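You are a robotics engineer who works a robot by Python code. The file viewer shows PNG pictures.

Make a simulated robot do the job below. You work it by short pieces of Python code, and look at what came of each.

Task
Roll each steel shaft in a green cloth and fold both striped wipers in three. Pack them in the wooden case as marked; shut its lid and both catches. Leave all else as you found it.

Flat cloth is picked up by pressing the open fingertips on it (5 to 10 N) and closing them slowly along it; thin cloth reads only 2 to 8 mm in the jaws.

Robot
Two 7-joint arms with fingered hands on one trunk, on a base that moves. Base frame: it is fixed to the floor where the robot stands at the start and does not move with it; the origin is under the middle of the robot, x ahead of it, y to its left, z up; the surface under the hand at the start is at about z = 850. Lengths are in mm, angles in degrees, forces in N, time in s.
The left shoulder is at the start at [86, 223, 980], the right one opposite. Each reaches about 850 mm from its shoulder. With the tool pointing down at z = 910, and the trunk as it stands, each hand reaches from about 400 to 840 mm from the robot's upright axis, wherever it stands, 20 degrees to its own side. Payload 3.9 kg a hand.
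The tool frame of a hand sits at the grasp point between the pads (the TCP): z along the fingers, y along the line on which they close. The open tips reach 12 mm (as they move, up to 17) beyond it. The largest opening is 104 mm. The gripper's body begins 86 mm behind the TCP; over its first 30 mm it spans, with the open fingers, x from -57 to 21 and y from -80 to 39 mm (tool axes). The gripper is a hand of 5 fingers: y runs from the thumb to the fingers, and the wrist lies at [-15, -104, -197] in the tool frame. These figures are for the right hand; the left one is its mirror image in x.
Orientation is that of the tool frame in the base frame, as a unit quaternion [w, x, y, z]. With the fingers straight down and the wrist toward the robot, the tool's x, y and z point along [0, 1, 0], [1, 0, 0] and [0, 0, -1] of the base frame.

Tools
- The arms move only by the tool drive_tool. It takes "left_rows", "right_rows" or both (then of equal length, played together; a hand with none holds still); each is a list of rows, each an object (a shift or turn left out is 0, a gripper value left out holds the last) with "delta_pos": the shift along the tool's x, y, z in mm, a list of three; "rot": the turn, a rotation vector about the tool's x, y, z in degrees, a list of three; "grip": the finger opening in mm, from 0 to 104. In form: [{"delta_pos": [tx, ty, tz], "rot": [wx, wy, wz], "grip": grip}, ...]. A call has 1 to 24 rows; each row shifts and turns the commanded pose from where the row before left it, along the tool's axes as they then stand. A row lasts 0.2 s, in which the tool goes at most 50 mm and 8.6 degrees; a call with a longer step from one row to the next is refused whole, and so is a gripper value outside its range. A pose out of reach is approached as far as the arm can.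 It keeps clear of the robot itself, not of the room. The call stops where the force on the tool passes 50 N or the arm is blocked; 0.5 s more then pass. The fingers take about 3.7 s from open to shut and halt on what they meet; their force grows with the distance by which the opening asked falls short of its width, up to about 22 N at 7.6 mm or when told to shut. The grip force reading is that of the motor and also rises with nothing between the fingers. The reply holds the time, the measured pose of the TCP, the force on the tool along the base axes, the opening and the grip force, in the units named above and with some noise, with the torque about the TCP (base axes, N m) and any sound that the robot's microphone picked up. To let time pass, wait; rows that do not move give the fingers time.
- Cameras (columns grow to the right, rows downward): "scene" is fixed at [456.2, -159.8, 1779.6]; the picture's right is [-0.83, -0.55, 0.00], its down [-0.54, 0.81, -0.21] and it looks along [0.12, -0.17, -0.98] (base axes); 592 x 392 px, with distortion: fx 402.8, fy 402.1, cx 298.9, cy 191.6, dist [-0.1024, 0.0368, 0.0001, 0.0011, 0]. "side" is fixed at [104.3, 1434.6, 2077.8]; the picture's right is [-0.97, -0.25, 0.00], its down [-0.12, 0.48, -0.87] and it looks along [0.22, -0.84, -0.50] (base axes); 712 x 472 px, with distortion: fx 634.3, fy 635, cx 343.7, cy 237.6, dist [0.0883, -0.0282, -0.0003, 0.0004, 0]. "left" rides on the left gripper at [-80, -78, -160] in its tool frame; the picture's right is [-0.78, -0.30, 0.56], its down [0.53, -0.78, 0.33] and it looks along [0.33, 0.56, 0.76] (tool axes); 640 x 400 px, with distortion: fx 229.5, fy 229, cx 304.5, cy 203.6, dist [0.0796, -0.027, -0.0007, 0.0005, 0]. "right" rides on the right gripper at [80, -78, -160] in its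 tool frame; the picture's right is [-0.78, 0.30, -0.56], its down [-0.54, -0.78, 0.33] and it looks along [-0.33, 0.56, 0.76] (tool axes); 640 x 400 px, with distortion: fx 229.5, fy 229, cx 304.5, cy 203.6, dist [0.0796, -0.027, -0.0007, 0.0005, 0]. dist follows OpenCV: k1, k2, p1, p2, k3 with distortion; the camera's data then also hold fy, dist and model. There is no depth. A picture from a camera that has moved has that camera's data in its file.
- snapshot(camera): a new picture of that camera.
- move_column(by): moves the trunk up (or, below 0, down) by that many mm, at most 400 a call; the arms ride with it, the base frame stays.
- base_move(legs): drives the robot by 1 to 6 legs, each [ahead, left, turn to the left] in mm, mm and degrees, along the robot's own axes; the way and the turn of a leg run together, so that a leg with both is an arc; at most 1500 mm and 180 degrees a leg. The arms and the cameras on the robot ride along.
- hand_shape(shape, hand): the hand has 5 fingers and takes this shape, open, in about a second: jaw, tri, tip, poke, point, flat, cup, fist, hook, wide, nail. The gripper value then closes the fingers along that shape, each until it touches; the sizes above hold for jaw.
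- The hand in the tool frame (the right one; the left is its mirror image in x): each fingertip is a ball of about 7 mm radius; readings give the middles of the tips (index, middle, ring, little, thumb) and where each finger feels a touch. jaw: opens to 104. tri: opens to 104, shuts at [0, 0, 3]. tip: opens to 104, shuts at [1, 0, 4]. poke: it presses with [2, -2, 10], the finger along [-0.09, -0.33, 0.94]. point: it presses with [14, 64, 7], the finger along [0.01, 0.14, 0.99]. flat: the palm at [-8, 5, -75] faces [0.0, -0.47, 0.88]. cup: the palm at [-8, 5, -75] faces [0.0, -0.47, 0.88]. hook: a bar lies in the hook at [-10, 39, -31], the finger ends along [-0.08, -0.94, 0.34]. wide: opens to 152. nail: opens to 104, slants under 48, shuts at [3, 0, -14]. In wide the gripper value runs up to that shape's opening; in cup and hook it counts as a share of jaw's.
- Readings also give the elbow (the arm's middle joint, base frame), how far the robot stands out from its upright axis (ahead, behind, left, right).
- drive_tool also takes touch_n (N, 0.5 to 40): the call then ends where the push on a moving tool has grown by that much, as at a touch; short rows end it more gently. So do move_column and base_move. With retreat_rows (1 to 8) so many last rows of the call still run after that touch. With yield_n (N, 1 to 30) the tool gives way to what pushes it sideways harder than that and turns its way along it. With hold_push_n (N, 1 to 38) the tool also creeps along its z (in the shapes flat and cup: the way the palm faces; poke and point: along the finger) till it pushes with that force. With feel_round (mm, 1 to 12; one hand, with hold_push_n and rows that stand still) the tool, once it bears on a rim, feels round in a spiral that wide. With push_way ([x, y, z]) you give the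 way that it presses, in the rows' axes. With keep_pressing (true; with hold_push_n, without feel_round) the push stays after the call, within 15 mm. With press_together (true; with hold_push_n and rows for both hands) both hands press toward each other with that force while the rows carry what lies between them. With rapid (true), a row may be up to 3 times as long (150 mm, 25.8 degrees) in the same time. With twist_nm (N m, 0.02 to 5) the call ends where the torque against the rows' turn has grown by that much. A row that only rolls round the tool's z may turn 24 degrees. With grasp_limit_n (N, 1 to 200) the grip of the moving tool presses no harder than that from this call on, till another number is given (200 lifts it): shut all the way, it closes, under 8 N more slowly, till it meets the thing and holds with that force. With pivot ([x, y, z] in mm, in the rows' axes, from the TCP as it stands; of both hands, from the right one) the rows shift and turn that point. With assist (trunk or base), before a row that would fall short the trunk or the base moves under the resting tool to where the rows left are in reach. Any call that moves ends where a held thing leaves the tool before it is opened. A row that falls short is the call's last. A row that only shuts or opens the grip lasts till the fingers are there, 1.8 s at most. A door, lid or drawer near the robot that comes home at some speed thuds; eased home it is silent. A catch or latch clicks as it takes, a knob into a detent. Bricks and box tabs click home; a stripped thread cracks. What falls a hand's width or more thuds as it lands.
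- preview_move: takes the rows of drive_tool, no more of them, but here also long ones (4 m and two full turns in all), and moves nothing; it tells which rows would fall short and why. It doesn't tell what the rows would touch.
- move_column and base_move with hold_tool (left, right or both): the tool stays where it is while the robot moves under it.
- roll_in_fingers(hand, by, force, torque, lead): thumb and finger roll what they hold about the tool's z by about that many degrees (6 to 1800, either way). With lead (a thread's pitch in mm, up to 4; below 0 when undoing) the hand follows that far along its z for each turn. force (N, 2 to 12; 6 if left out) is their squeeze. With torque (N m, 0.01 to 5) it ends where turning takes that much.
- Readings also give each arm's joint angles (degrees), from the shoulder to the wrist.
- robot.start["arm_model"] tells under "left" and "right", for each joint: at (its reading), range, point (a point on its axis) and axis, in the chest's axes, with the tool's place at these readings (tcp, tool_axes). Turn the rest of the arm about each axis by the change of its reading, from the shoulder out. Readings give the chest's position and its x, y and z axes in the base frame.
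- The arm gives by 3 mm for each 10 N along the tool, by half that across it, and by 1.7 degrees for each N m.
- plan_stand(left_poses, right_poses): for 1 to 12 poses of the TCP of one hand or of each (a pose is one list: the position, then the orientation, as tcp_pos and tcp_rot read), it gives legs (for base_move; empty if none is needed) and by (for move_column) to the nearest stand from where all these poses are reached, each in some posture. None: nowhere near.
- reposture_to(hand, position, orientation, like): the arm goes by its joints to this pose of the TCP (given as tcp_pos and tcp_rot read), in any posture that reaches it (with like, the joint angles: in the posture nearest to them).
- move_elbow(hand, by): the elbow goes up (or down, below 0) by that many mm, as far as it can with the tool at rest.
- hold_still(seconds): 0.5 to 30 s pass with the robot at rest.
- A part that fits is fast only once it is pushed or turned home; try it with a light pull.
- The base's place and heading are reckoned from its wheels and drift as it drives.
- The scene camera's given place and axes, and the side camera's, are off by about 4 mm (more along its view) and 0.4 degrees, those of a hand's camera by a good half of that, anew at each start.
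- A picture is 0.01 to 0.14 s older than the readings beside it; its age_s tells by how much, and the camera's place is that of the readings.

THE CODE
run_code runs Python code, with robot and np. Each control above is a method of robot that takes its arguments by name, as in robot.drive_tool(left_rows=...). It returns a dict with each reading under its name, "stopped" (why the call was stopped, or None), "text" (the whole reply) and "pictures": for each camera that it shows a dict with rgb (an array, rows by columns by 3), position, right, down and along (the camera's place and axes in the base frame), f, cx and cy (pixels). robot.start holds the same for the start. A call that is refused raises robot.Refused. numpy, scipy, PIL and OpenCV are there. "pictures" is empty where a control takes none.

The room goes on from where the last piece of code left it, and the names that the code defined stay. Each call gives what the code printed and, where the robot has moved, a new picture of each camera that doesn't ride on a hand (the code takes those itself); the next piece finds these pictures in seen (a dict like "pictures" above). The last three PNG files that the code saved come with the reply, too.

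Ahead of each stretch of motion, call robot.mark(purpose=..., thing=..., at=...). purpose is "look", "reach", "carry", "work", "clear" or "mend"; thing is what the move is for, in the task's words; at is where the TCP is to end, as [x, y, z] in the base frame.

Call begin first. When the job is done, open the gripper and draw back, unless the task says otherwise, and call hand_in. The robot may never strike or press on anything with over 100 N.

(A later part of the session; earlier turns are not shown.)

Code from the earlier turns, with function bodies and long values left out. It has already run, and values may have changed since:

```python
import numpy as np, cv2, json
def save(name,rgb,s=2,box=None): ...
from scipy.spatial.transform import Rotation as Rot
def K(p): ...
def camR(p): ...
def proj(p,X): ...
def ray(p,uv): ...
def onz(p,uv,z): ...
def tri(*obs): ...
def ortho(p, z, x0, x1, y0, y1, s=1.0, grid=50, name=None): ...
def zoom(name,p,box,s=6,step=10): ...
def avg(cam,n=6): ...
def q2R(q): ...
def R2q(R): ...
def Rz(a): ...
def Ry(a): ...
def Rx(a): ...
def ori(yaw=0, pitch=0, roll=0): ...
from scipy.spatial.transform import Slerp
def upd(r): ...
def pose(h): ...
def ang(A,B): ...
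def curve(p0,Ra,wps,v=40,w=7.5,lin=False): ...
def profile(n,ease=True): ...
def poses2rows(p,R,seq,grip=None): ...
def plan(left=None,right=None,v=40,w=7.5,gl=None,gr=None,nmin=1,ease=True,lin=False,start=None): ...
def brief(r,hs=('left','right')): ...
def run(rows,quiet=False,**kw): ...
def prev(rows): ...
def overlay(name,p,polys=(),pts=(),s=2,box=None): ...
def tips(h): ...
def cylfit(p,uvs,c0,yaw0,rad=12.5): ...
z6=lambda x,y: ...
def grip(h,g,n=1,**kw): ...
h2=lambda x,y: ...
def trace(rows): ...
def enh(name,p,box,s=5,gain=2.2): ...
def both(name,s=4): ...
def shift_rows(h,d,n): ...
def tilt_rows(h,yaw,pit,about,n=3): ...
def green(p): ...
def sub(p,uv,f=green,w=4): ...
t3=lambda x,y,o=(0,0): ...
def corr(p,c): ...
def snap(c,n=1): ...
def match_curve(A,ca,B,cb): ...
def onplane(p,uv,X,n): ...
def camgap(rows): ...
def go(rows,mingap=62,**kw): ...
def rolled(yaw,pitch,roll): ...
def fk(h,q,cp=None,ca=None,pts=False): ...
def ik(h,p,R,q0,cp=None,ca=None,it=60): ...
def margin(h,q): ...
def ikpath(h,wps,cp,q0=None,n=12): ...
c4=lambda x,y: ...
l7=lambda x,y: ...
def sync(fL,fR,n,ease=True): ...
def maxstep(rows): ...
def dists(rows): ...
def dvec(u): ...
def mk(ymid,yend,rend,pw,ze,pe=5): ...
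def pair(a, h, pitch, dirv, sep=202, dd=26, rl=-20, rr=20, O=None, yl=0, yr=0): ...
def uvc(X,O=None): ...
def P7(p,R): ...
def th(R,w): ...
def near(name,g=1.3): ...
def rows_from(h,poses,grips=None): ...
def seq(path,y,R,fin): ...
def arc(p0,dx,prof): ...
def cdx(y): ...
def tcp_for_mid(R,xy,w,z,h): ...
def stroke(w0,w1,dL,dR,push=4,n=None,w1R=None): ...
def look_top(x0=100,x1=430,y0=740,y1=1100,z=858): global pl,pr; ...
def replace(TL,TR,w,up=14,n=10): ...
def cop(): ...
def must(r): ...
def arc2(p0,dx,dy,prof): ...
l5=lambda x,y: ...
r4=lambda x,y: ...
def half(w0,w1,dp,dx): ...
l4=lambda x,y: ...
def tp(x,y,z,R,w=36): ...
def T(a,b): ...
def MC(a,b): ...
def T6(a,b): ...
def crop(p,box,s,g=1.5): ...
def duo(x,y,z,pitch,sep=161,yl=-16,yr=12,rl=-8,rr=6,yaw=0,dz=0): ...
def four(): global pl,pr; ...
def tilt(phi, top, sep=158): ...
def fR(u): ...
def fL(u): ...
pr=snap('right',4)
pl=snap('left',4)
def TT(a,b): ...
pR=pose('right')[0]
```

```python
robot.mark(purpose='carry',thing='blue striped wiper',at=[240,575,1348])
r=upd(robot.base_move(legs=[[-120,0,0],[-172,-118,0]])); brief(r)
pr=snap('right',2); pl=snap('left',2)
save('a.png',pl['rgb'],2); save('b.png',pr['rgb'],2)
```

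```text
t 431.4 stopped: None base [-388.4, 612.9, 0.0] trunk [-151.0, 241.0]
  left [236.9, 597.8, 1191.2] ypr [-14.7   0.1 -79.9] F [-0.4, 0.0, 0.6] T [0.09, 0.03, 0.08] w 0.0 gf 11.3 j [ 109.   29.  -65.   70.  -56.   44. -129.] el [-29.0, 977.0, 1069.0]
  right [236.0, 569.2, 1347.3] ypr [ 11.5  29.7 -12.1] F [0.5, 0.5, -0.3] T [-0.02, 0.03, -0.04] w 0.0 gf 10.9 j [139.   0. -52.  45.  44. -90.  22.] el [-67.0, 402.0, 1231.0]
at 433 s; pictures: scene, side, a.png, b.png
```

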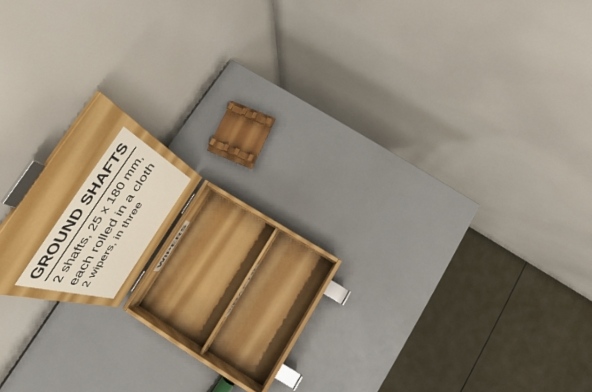

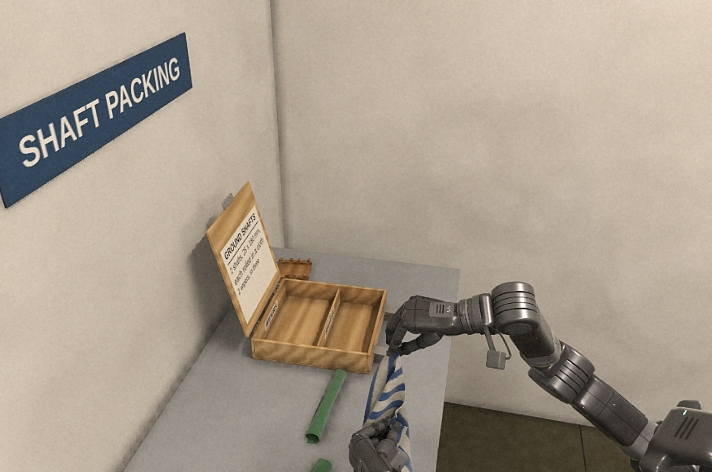

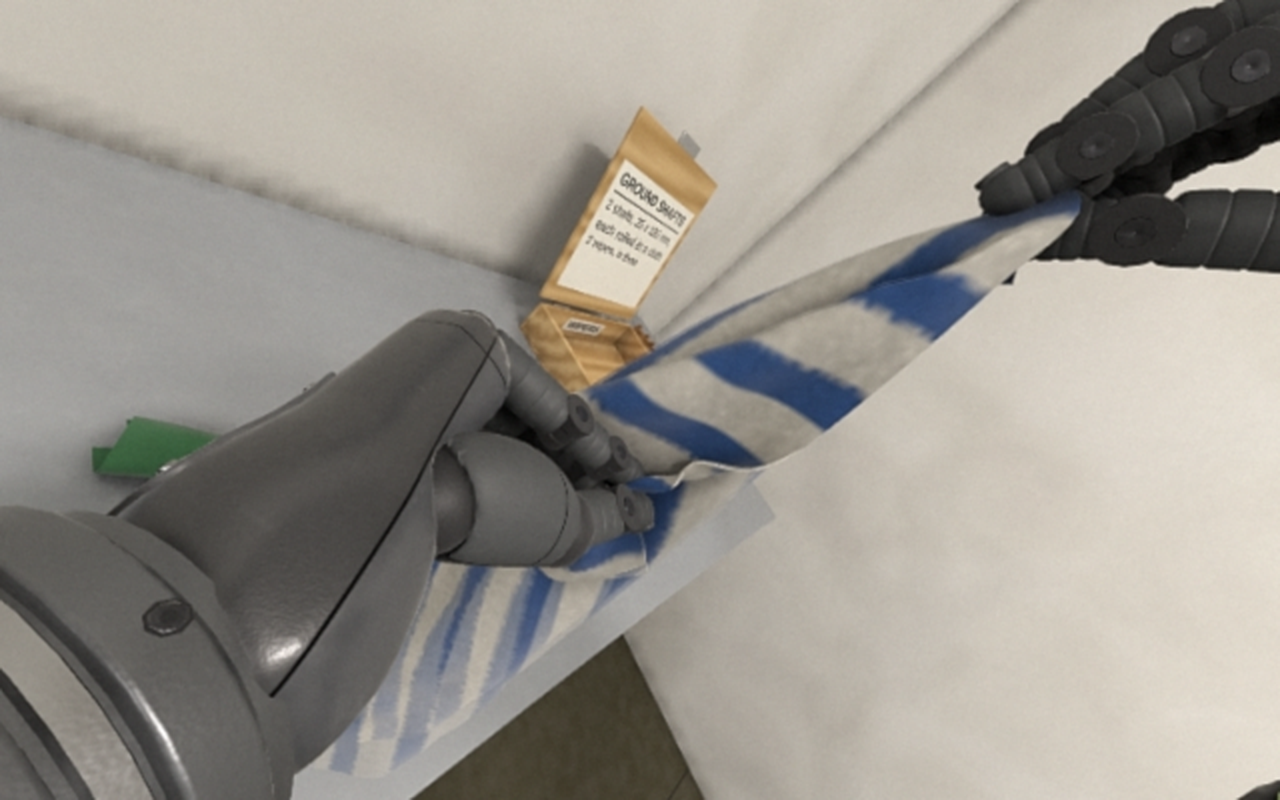

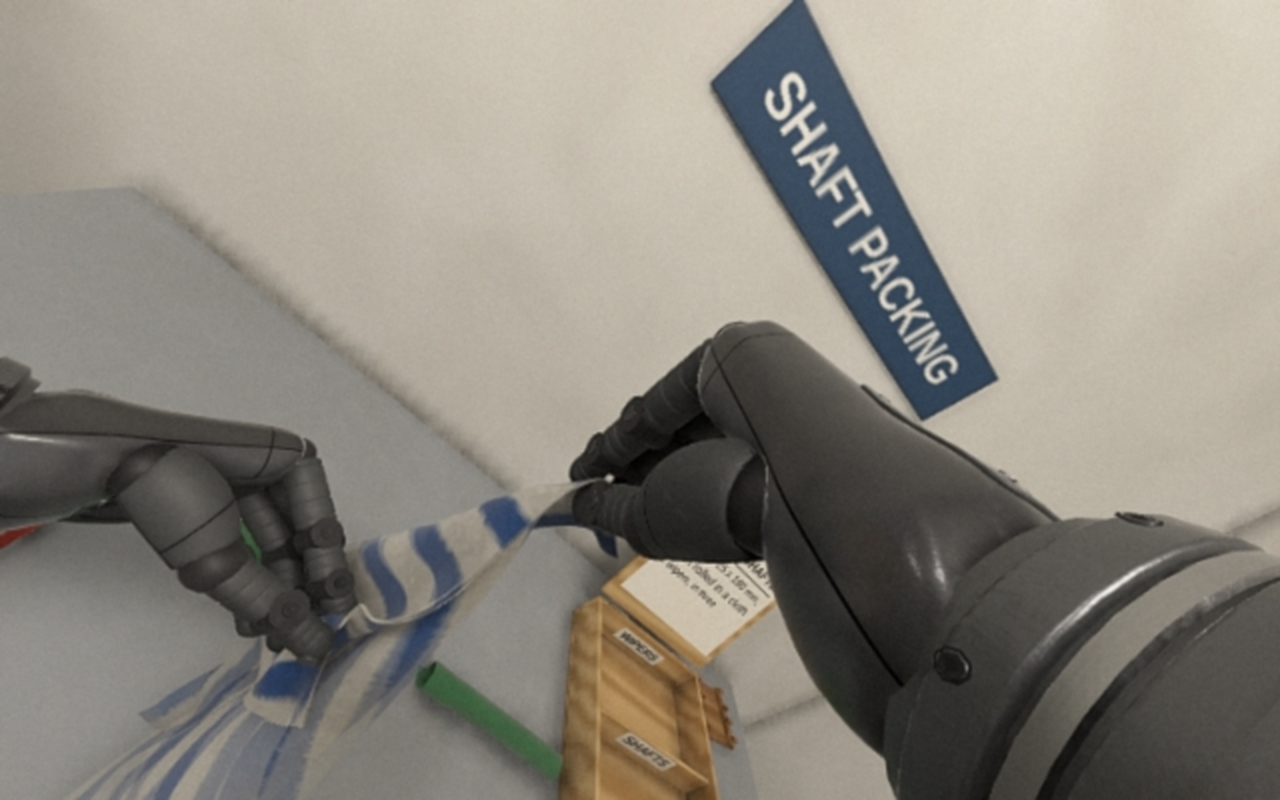

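```python
for x,y,z in [(170,560,1345),(130,540,1340)]:
  for yl,yr,pit in [(45,-45,22),(55,-35,22),(70,-25,22)]:
    RLv=ori(yl,0,-80); RRv=ori(yr,pit,-12); pR=np.array([x,y,z],float)
    hd=np.radians(90+yl); out=np.array([np.cos(hd),np.sin(hd),0])
    pL=pR+out*12+np.array([0,0,-160])
    rows=plan(left=[(pL,RLv)],right=[(pR,RRv)])
    t=robot.preview_move(**rows)['text'].split('\n')
    print(x,yl,yr,min(camgap(rows)),len(rows['left_rows']),t[0][:150]); print('   ',ikpath('left',[(pL,RLv)],None),ikpath('right',[(pR,RRv)],None))
```

```text
170 45 -45 144 10 right hand would fall short: row 6, 7, 8, 9 (row 6: the arm is stretched; short by 8.0 mm and 7.0 degrees; the last pose is in reach with the trunk mo
    (array([ 136.,   21.,  -90.,  113., -138.,   84.,   -6.]), np.float64(0.7), array([ -61.,  937., 1198.])) (array([ 153.,  -20.,  -90.,   15.,   51., -112.,   46.]), np.float64(33.9), array([-130.,  523., 1257.]))
170 55 -35 143 12 right hand would fall short: row 8, 9, 10, 11 (row 8: the arm would meet the robot's body; short by 4.0 mm and 3.0 degrees; the last pose is in reach 
    (array([ 138.,   14.,  -91.,  109., -136.,   95.,   -1.]), np.float64(0.7), array([ -60.,  897., 1213.])) (array([ 153.,  -20.,  -81.,   12.,   47., -108.,   40.]), np.float64(18.1), array([-133.,  523., 1260.]))
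170 70 -25 142 14 right hand would fall short: row 12, 13 (row 12: the arm is stretched; short by 4.0 mm and 2.0 degrees; the last pose is in reach with the trunk moved
    (array([ 140.,    3.,  -93.,   99., -132.,  109.,    3.]), np.float64(0.6), array([ -61.,  836., 1224.])) (array([ 153.,  -20.,  -64.,   10.,   35., -105.,   32.]), np.float64(3.7), array([-136.,  521., 1263.]))
130 45 -45 144 10 right hand would fall short: row 8, 9, 10 (row 8: the arm is stretched; short by 13.0 mm and 7.0 degrees; the last pose is in reach with the trunk mov
    (array([ 138.,   17.,  -89.,  117., -135.,   90.,   -1.]), np.float64(0.8), array([ -63.,  915., 1211.])) (array([ 161.,  -20., -130.,   18.,   96., -112.,   47.]), np.float64(10.8), array([-154.,  519., 1277.]))
130 55 -35 143 12 every row is in reach
    (array([ 140.,   10.,  -89.,  112., -132.,  101.,    3.]), np.float64(1.0), array([ -65.,  874., 1225.])) (array([ 161.,  -14., -107.,   25.,   79., -112.,   46.]), np.float64(0.9), array([-151.,  489., 1288.]))
130 70 -25 142 14 every row is in reach
    (array([ 145.,   -1.,  -93.,  102., -124.,  112.,    9.]), np.float64(0.9), array([ -80.,  812., 1245.])) (array([ 159.,   -4.,  -91.,   41.,   70., -112.,   48.]), np.float64(0.6), array([-140.,  435., 1295.]))
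at 435 s; pictures: scene, side
```

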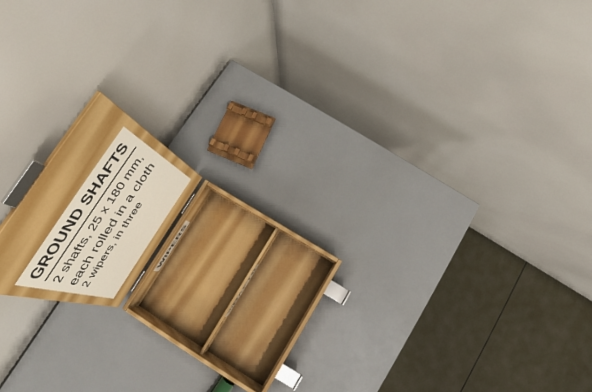

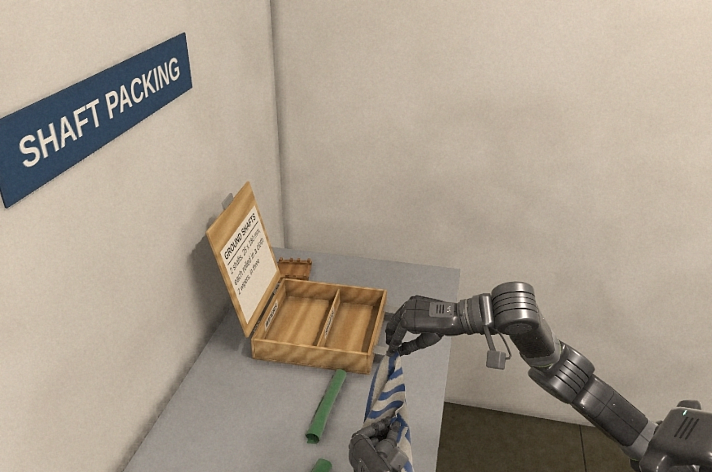

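```python
pR=np.array([215,560,1345.]); RRv=ori(-2,28,-10); RLv=ori(74,0,-80)
pL=pR+np.array([-8,10,-161])
rows=plan(left=[(pL,RLv)],right=[(pR,RRv)],w=8)
robot.mark(purpose='work',thing='blue striped wiper',at=[float(x) for x in pL])
must(go(rows))
import time; time.sleep(1.0)
pr=snap('right',1); pl=snap('left',1)
save('a.png',pl['rgb'],2); save('b.png',pr['rgb'],2)
```

```text
t 439.1 stopped: None base [-388.3, 612.9, 0.0] trunk [-151.0, 241.0]
  left [206.9, 569.3, 1184.3] ypr [ 74.1  -0.2 -79.9] F [0.0, 0.0, 0.5] T [0.02, -0.04, 0.04] w 0.0 gf 10.9 j [ 141.    1.  -99.   90. -130.  103.    3.] el [-66.0, 821.0, 1228.0]
  right [214.6, 559.7, 1345.4] ypr [-2.2 28.  -9.9] F [0.8, 0.4, -1.1] T [-0.04, 0.04, -0.05] w 0.0 gf 10.9 j [143.  -2. -59.  43.  43. -98.  32.] el [-81.0, 415.0, 1246.0]
   | left joints allow a turn about the tool's z of: [80.0, -230.0]
   | right joints allow a turn about the tool's z of: [30.0, -50.0]
at 440 s; pictures: scene, side, a.png, b.png
```

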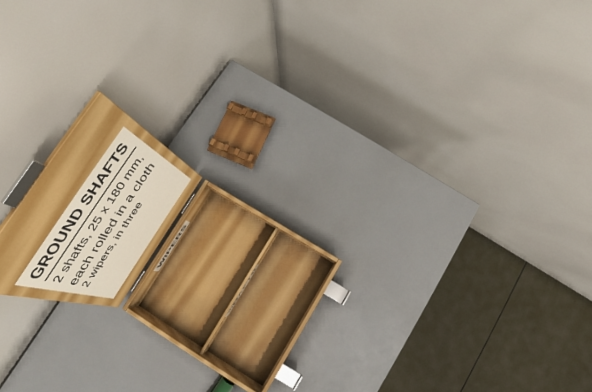

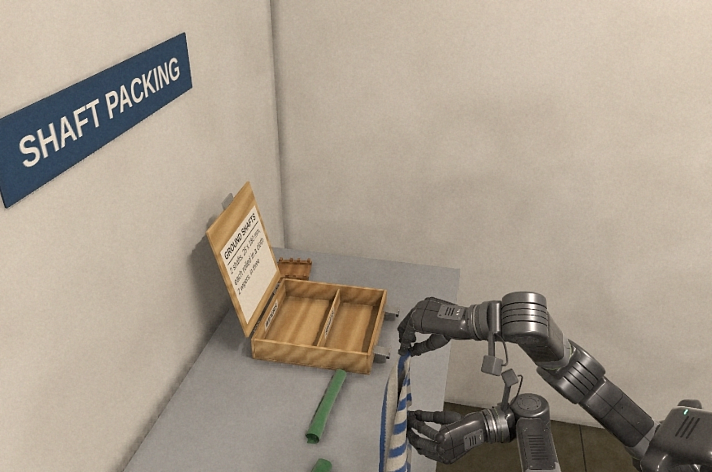

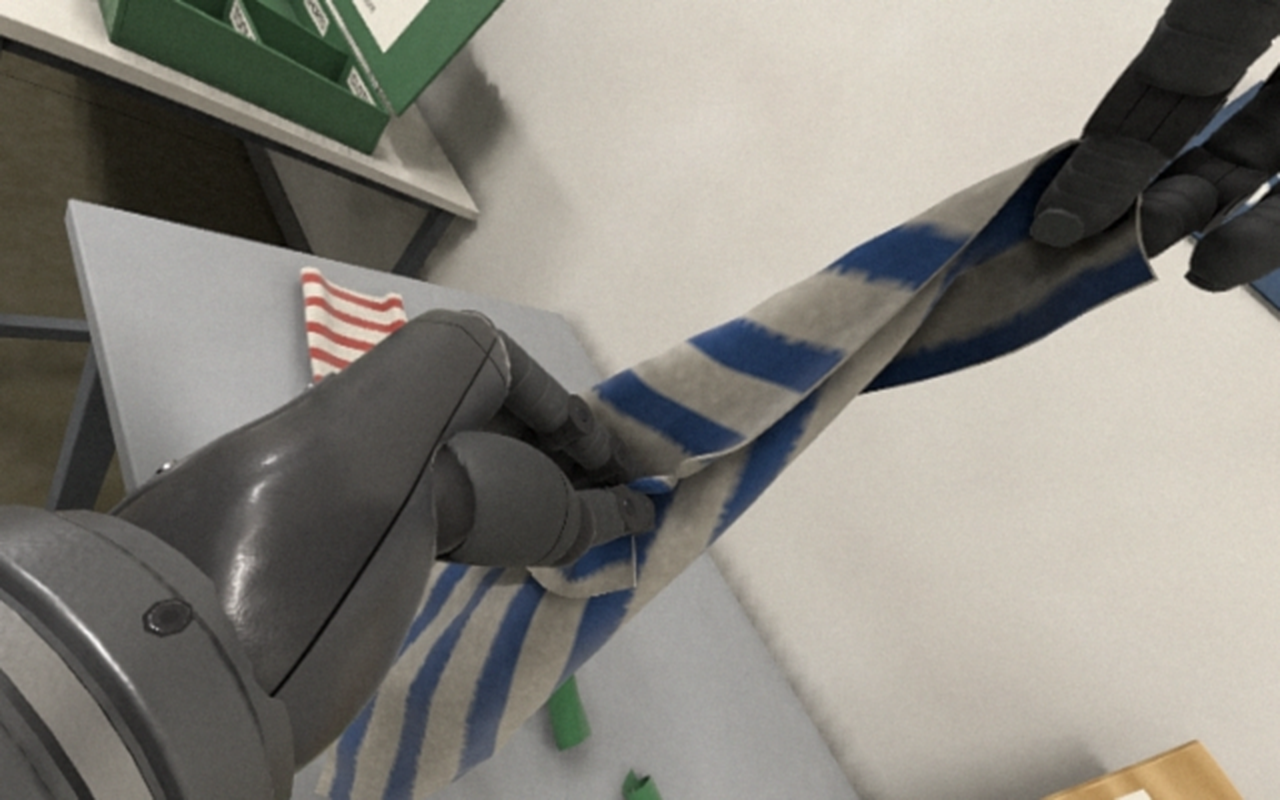

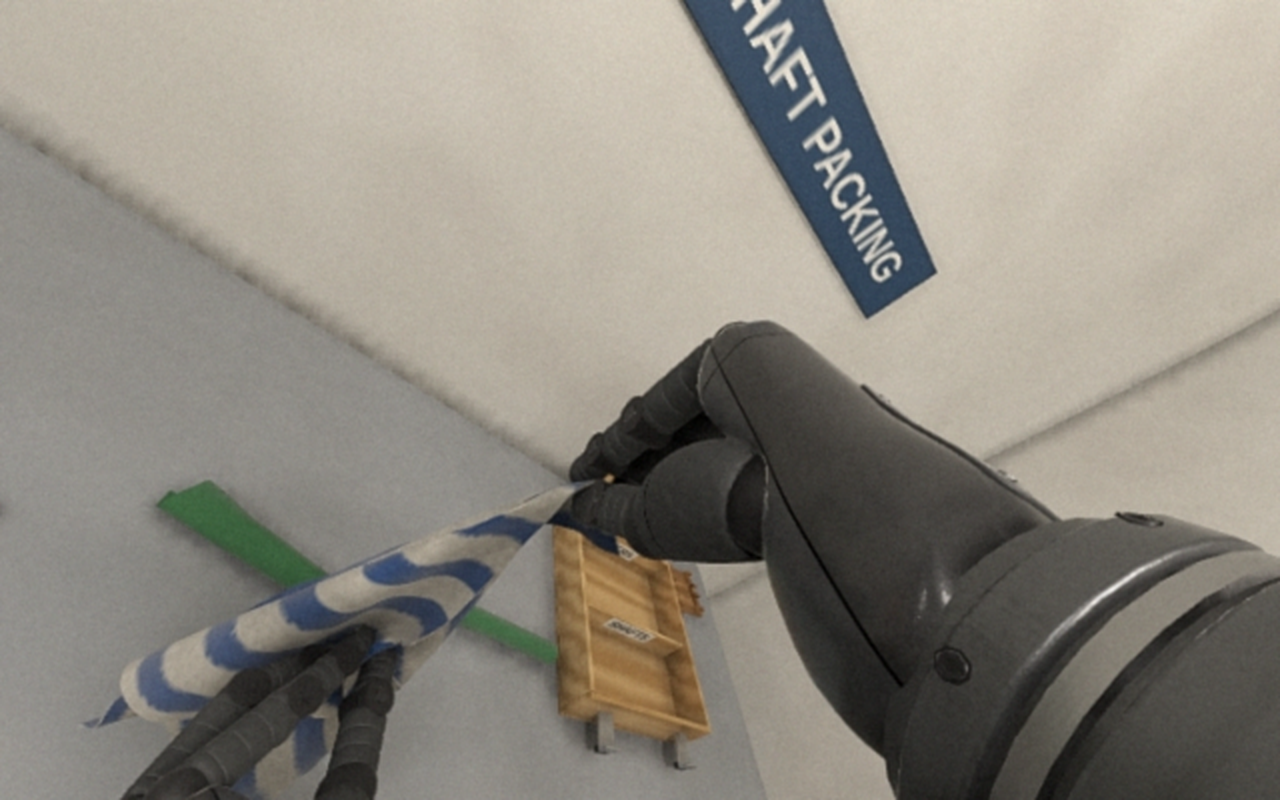

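```python
robot.mark(purpose='work',thing='blue striped wiper',at=[float(x) for x in pose('left')[0]])
rows={'left_rows':[{'grip':13.,'delta_pos':[0,0,1]},{'delta_pos':[0,0,2]},{'delta_pos':[0,0,3]},{'delta_pos':[0,0,2]}]}
r=go(rows)
time.sleep(1.5)
pr=snap('right',1); pl=snap('left',1)
save('a.png',pl['rgb'],2); save('b.png',pr['rgb'],2)
```

```text
t 441.8 stopped: None base [-388.3, 612.9, 0.0] trunk [-151.0, 241.0]
  left [215.0, 567.8, 1183.2] ypr [ 74.1  -0.2 -79.9] F [0.1, 0.0, -0.2] T [0.02, -0.02, 0.04] w 12.2 gf 1.6 j [ 140.    0. -100.   88. -131.  102.    2.] el [-64.0, 818.0, 1226.0]
   | left joints allow a turn about the tool's z of: [80.0, -230.0]
at 444 s; pictures: scene, side, a.png, b.png
```

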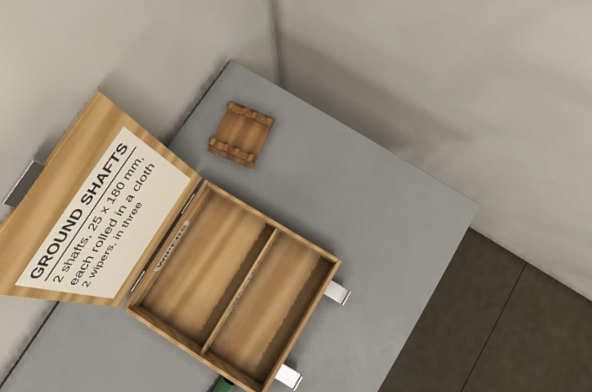

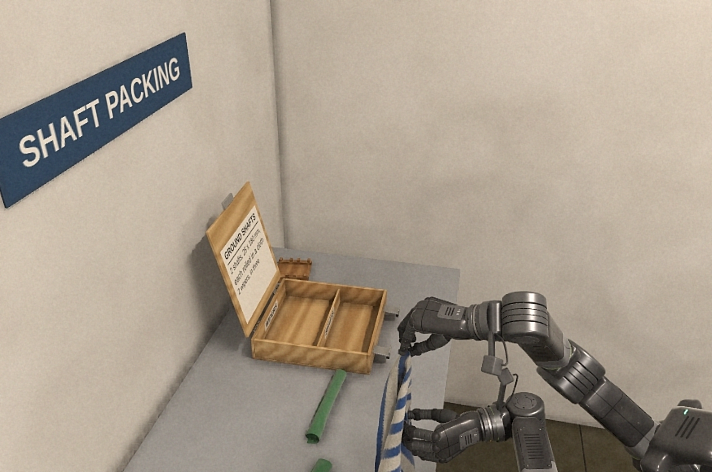

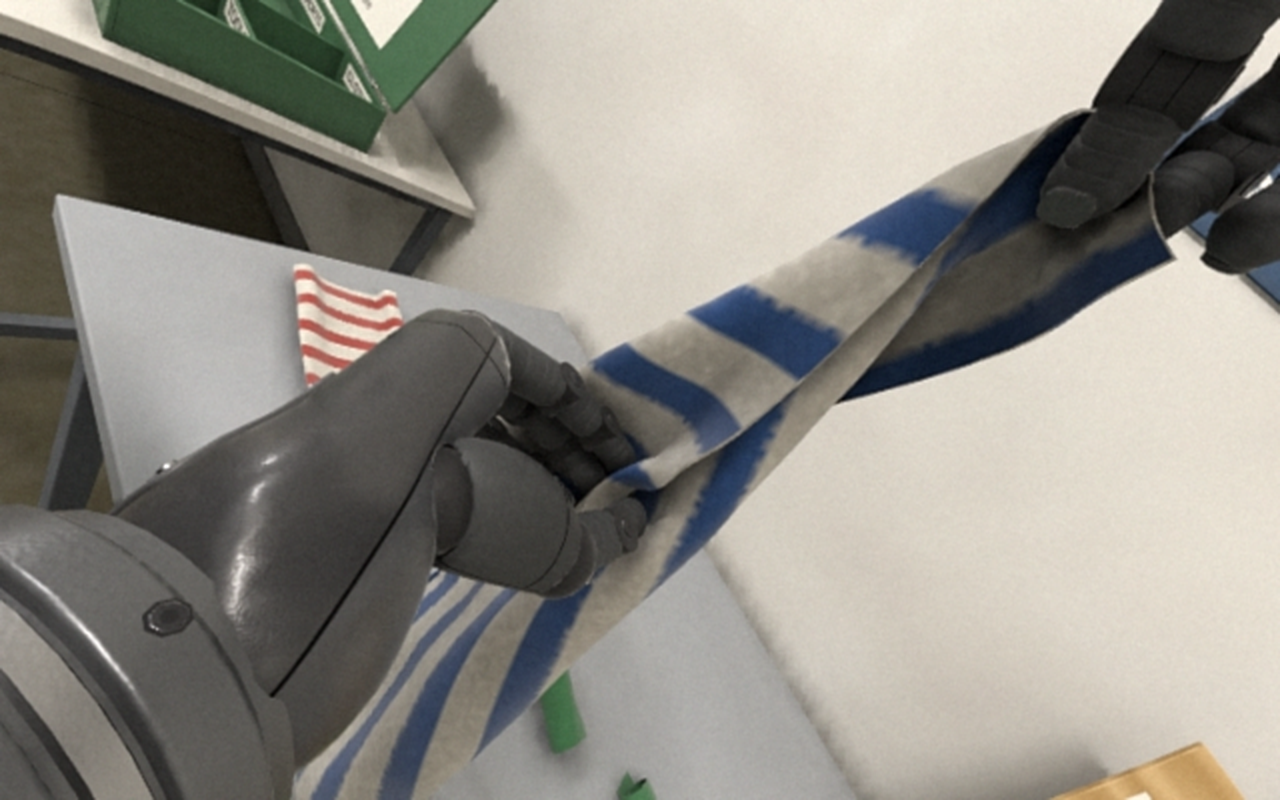

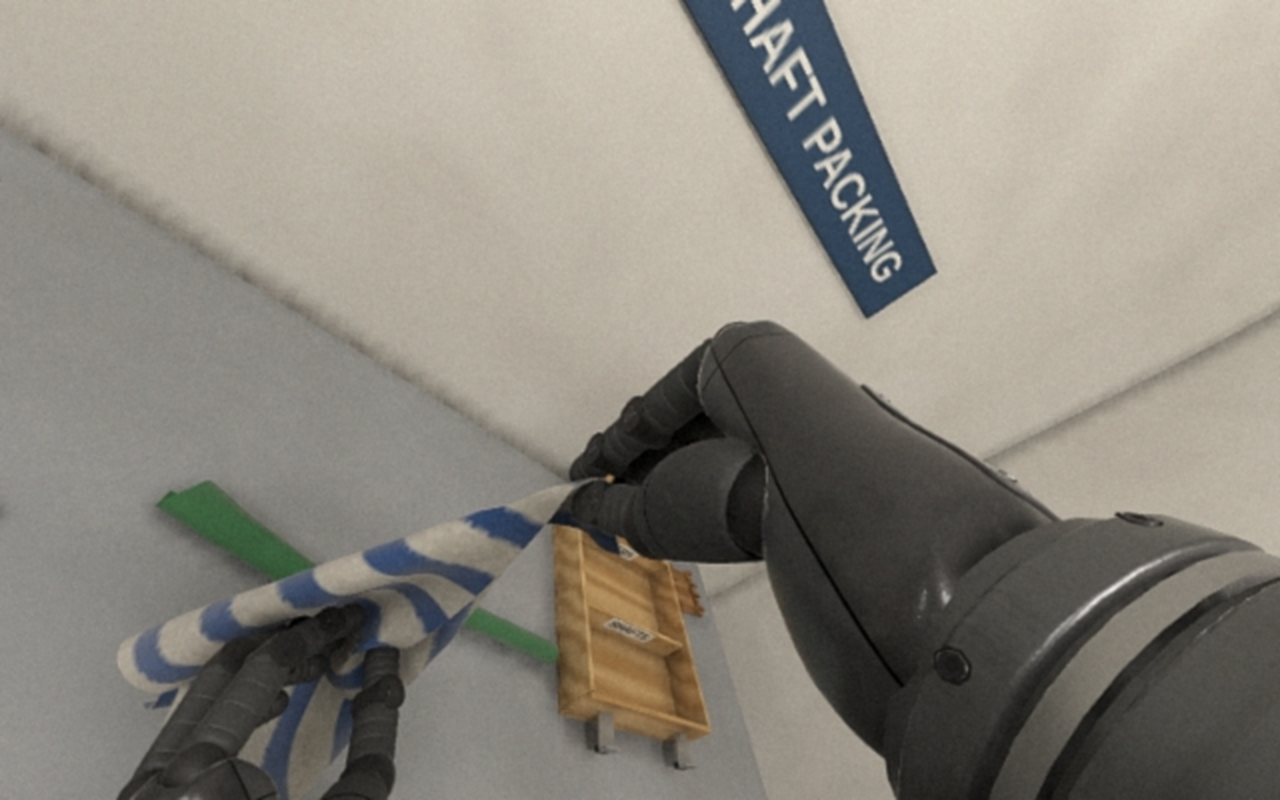

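```python
rows={'left_rows':shift_rows('left',[-2,0,-28],5)}
robot.mark(purpose='work',thing='blue striped wiper',at=[213,568,1155])
r=go(rows)
time.sleep(1.0)
pr=snap('right',2); pl=snap('left',2)
enh('a.png',pl,(220,170,420,340),6,1.5); enh('b.png',pr,(60,270,260,400),6,1.6)
print(tips('left'))
```

```text
t 445.0 stopped: None base [-388.3, 612.9, 0.0] trunk [-151.0, 241.0]
  left [212.7, 568.2, 1154.8] ypr [ 74.1  -0.2 -79.9] F [0.1, -0.1, 0.2] T [0.0, 0.04, 0.05] w 12.7 gf 0.3 j [ 138.    0. -101.   91. -132.  104.    6.] el [-56.0, 819.0, 1216.0]
   | left joints allow a turn about the tool's z of: [80.0, -230.0]
[[ 219.90808261  579.78605484 1160.49182556]
 [ 218.4265111   580.1533463  1143.29415006]
 [ 209.59288788  577.20861737 1126.29104233]
 [ 195.47699094  583.48494211 1116.19950125]
 [ 211.48705594  555.54768361 1154.63369704]]
at 446 s; pictures: scene, side, a.png, b.png
```

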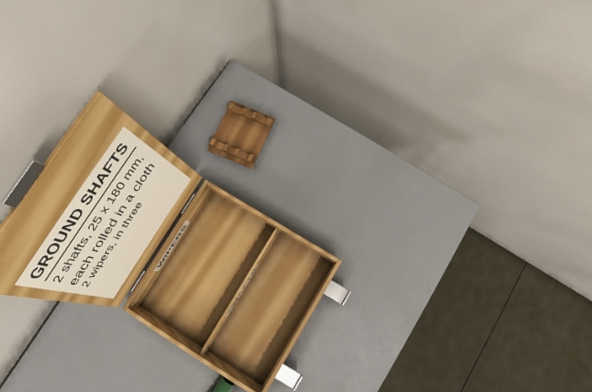

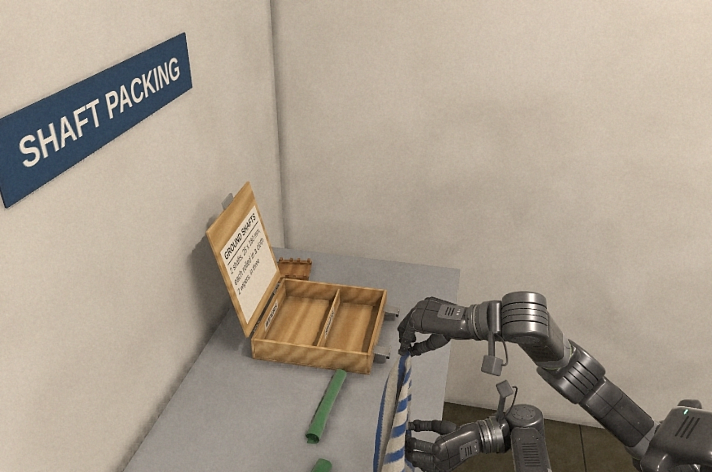

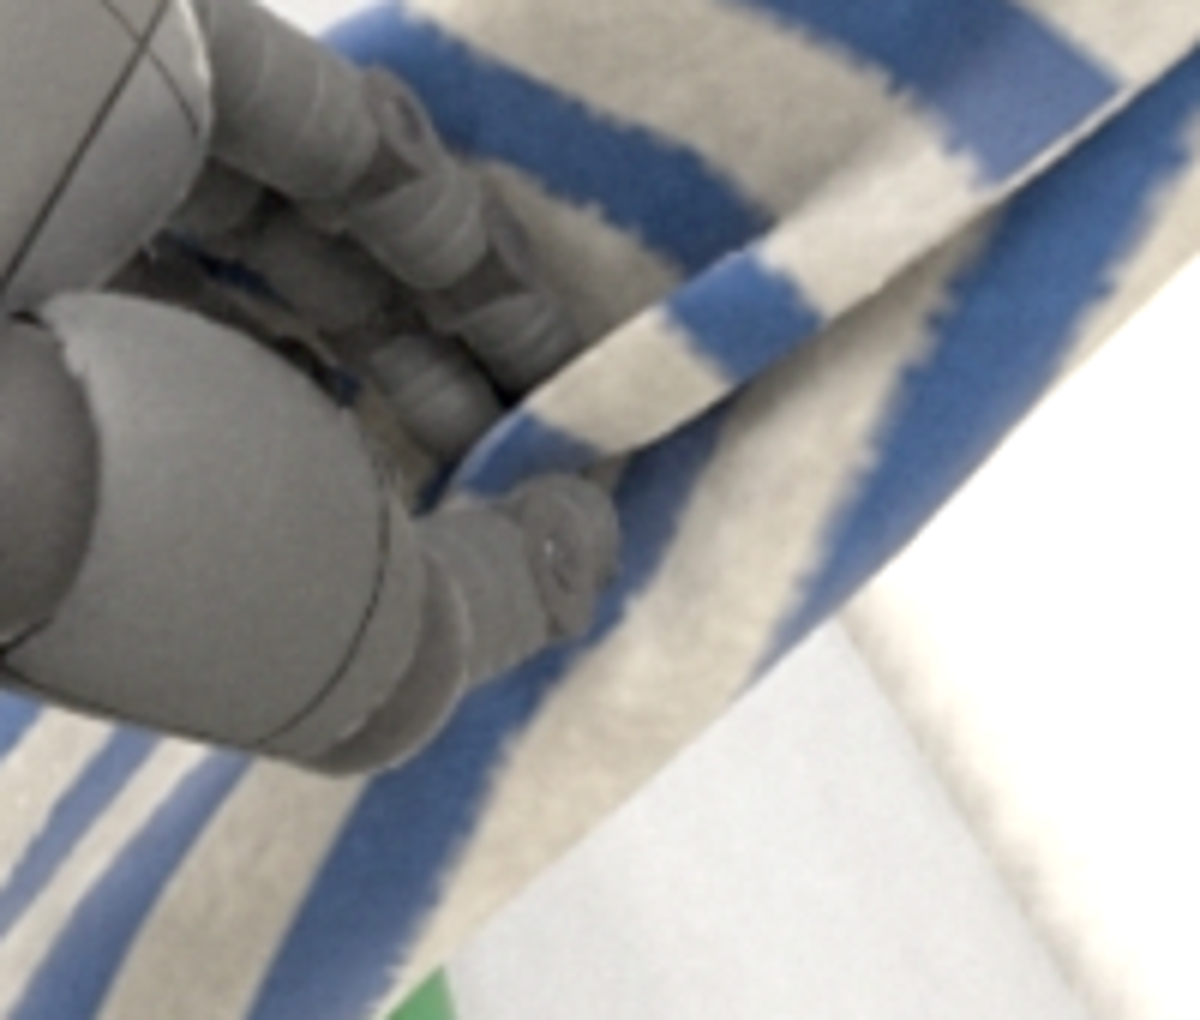

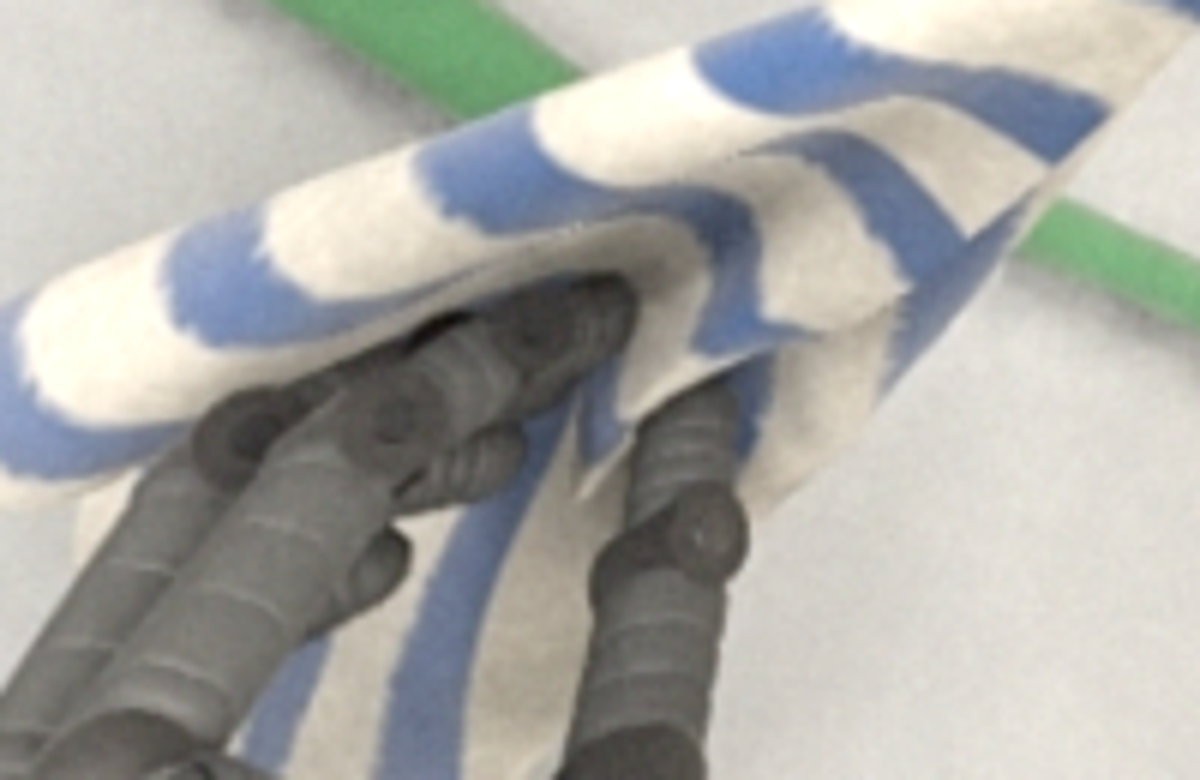

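```python
def TT(a,b): return tri((pl,(a[0]/6+220-.42,a[1]/6+170-.42)),(pr,(b[0]/6+60-.42,b[1]/6+270-.42)))
for n,a,b in [('7a',(600,457),(628,432)),('6b',(732,382),(745,360)),('6a',(822,325),(825,333)),('5b',(990,195),(905,290)),('7b',(470,495),(590,465)),('7a ridge',(525,410),(615,415)),('6b ridge',(665,305),(692,345))]: print(n,TT(a,b))
p,R=pose('left')
for nm,b in [('Q',(580,497)),('7b',(590,465)),('7a',(628,432))]:
    d=ray(pr,(b[0]/6+60-.42,b[1]/6+270-.42)); o=np.array(pr['position'])
    print(nm,[ (R.T@(o+d*(z-o[2])/d[2]-p)).round() for z in (1130,1140,1150,1160)])
for n,a,b in [('7a',(600,457),(628,432)),('6b',(732,382),(745,360))]: print(n,R.T@(TT(a,b)[0]-p))
```

```text
7a (array([ 206.3,  562.6, 1163.7]), array([4.1, 4.1]))
6b (array([ 209.3,  559.1, 1185.7]), array([1.5, 1.5]))
6a (array([ 207.3,  556.6, 1201.8]), array([0.6, 0.6]))
5b (array([ 203.9,  557.4, 1226.5]), array([0.5, 0.5]))
7b (array([ 204.6,  564.5, 1147.2]), array([0.3, 0.3]))
7a ridge (array([ 206.2,  569.2, 1160.9]), array([0.8, 0.8]))
6b ridge (array([ 208.2,  570.1, 1185.2]), array([0.3, 0.3]))
Q [array([ 25., -12.,   2.]), array([16., -9., -5.]), array([  7.,  -7., -11.]), array([ -2.,  -5., -18.])]
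7b [array([ 24., -10.,   7.]), array([15., -8., -0.]), array([ 6., -5., -7.]), array([ -3.,  -3., -14.])]
7a [array([ 23., -12.,  14.]), array([ 14., -10.,   7.]), array([ 5., -7., -0.]), array([-4., -5., -7.])]
7a [-7.93513387 -7.16626875 -6.09985596]
6b [-30.26060786  -9.777839    -6.15381804]
at 446 s; pictures: none, as the robot has not moved
```

```python
robot.mark(purpose='work',thing='blue striped wiper',at=[217,567,1158])
rows={'left_rows':[{'delta_pos':[-1.5,0,2.5]},{'delta_pos':[-1.5,0,2.5],'grip':6.},{'grip':0.}]}
r=must(go(rows,grasp_limit_n=11))
pr=snap('right',2); pl=snap('left',2)
enh('a.png',pl,(220,170,420,340),6,1.5); enh('b.png',pr,(60,270,260,400),6,1.6)
top0,RR0=pose('right'); pL0,RL0=pose('left'); print(np.linalg.norm(top0-pL0))
top1=np.array([120,518,1300.]); RL1=ori(-14,22,-8); RR1=ori(12,22,4)
sL=Slerp([0,.45,1],Rot.from_matrix([RL0,ori(25,8,-60),RL1])); sR=Slerp([0,1],Rot.from_matrix([RR0,RR1]))
d0=pL0-top0; s0=np.linalg.norm(d0); d1=Rz(2.5)@np.array([0,1,0.])
def fR(u): return (top0+(top1-top0)*np.array([u,u,u**3]),sR(u).as_matrix())
def fL(u):
    k=max(0,(u-0.15)/0.85); d=d0/s0*np.cos(k*np.pi/2)+d1*np.sin(k*np.pi/2); d/=np.linalg.norm(d)
    return (fR(u)[0]+d*(s0+(192-s0)*k),sL(u).as_matrix())
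rows=sync(fL,fR,20); print(camgap(rows)); prev(rows)
print(ikpath('left',[fL(u) for u in (.25,.5,.75,1)],None))
```

```text
t 447.3 stopped: None base [-388.3, 612.9, 0.0] trunk [-151.0, 241.0]
  left [217.5, 566.2, 1156.6] ypr [ 74.1  -0.2 -79.9] F [0.2, 0.3, -0.3] T [0.01, -0.03, -0.01] w 8.7 gf 11.5 j [ 138.    0. -102.   90. -132.  103.    6.] el [-56.0, 816.0, 1215.0]
   | left joints allow a turn about the tool's z of: [80.0, -230.0]
189.1355334145332
[219, 212, 203, 190, 174, 161, 152, 147, 148, 144, 142, 139, 137, 135, 134, 133, 132, 131, 130, 130]
20 rows: every row is in reach
left fingertips at the last pose, as now bent (base frame): [[120.0, 701.0, 1303.0], [125.0, 717.0, 1300.0], [127.0, 735.0, 1300.0], [128.0, 751.0, 1311.0], [109.0, 711.0, 1298.0]]
right fingertips at the last pose, as now bent (base frame): [[126.0, 527.0, 1298.0], [126.0, 508.0, 1295.0], [126.0, 492.0, 1298.0], [126.0, 475.0, 1309.0], [116.0, 518.0, 1294.0]]
(array([ 158.,   34.,  -90.,   82.,  -79.,   76., -136.]), np.float64(1.0), array([-163., 1003., 1258.]))
at 449 s; pictures: scene, side, a.png, b.png
```

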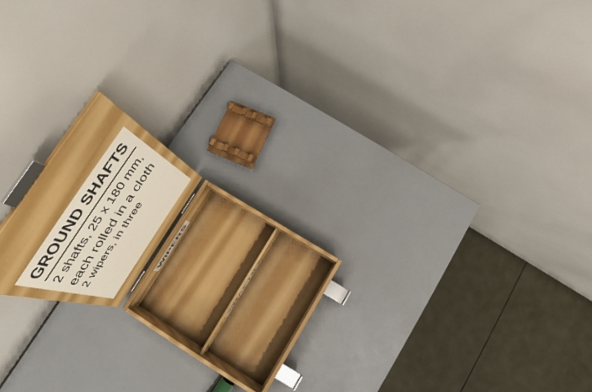

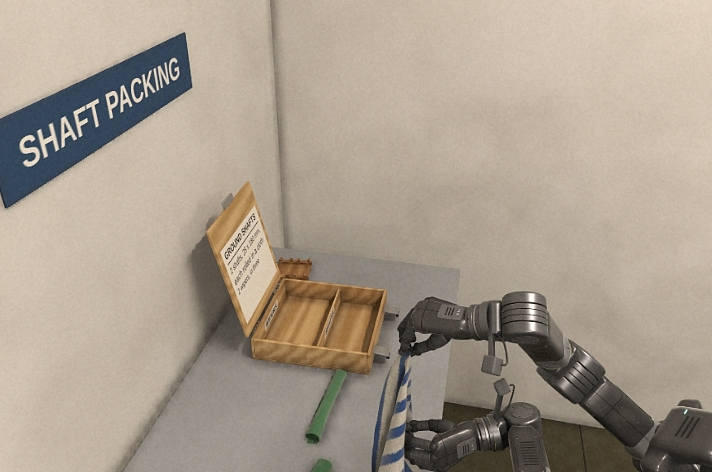

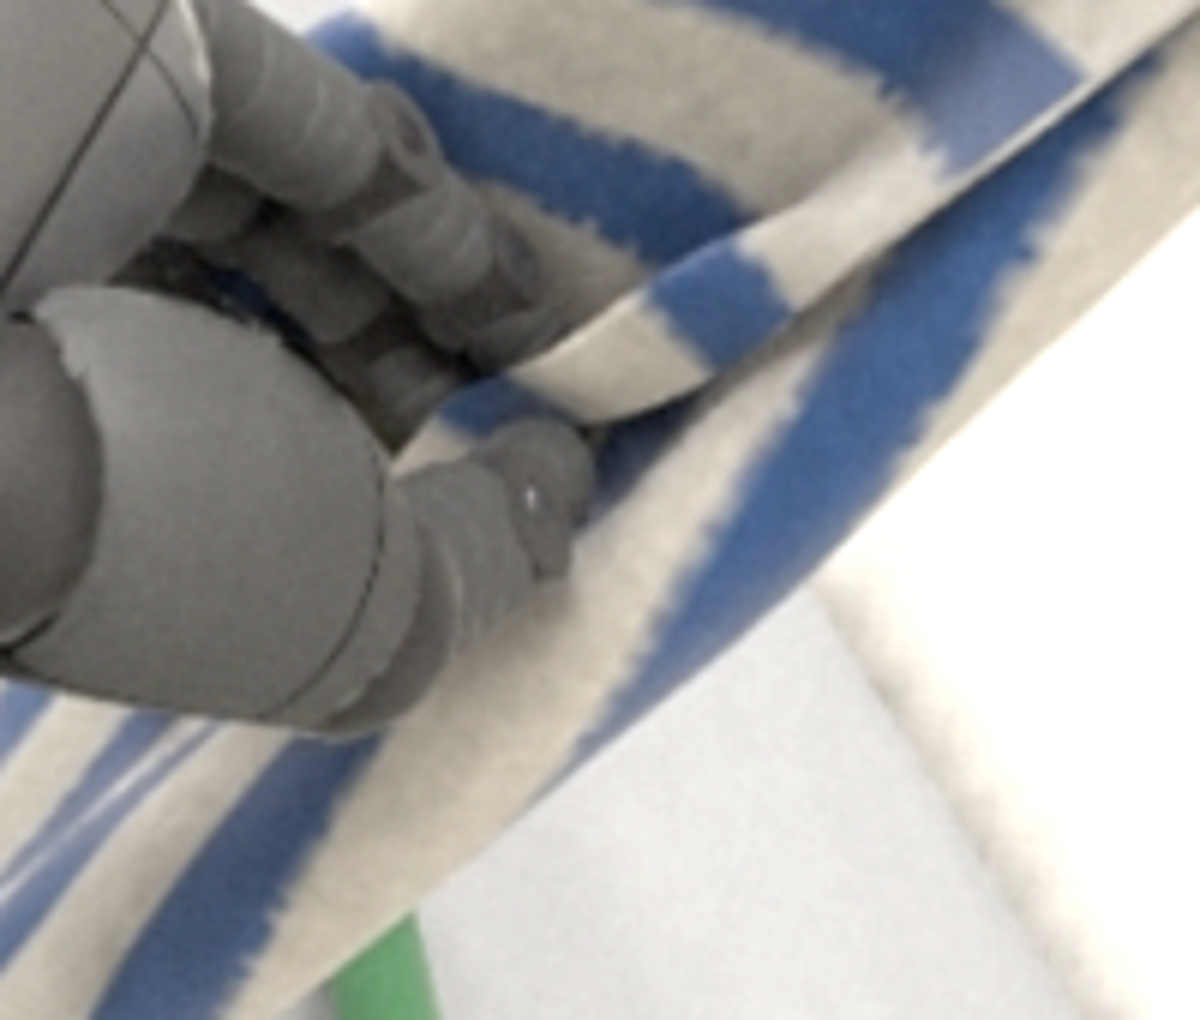

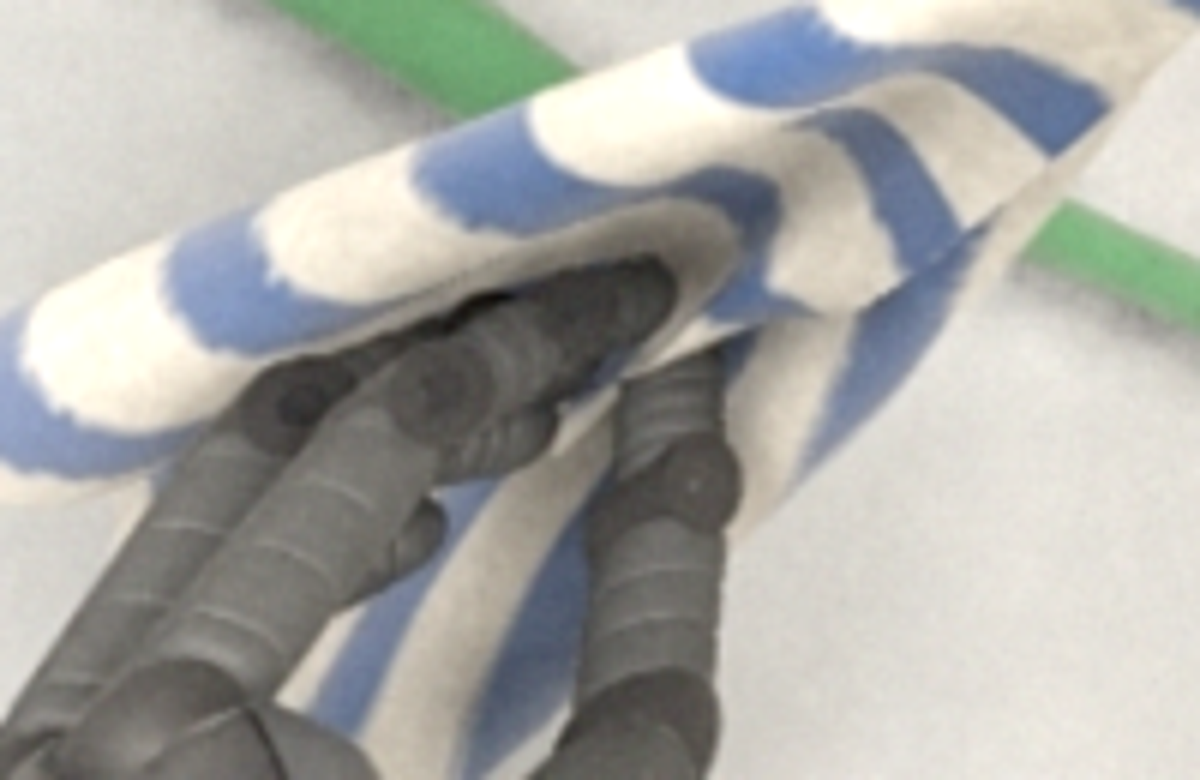

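```python
robot.mark(purpose='work',thing='blue striped wiper',at=[112,710,1300])
rows=sync(fL,fR,20)
must(go(rows))
time.sleep(1.0)
pr=snap('right',1); pl=snap('left',1)
save('b.png',np.vstack([pl['rgb'],pr['rgb']]),1.6)
four()
```

```text
t 453.5 stopped: None base [-388.3, 612.9, 0.0] trunk [-151.0, 241.0]
  left [112.7, 710.6, 1300.7] ypr [-14.3  22.   -7.7] F [0.3, -0.2, -0.4] T [0.01, 0.03, 0.02] w 6.2 gf 10.6 j [ 155.   34.  -84.   81.  -82.   79. -137.] el [-153.0, 1000.0, 1251.0]
  right [119.1, 518.3, 1299.6] ypr [12.2 22.   4. ] F [0.3, 0.4, 0.1] T [-0.04, 0.03, -0.03] w 0.0 gf 10.7 j [ 134.   23.  -48.   80.   69. -104.   42.] el [-66.0, 278.0, 1198.0]
   | left joints allow a turn about the tool's z of: [30.0, -100.0]
   | right joints allow a turn about the tool's z of: [90.0, -90.0]
at 456 s; pictures: scene, side, b.png, a.png
```

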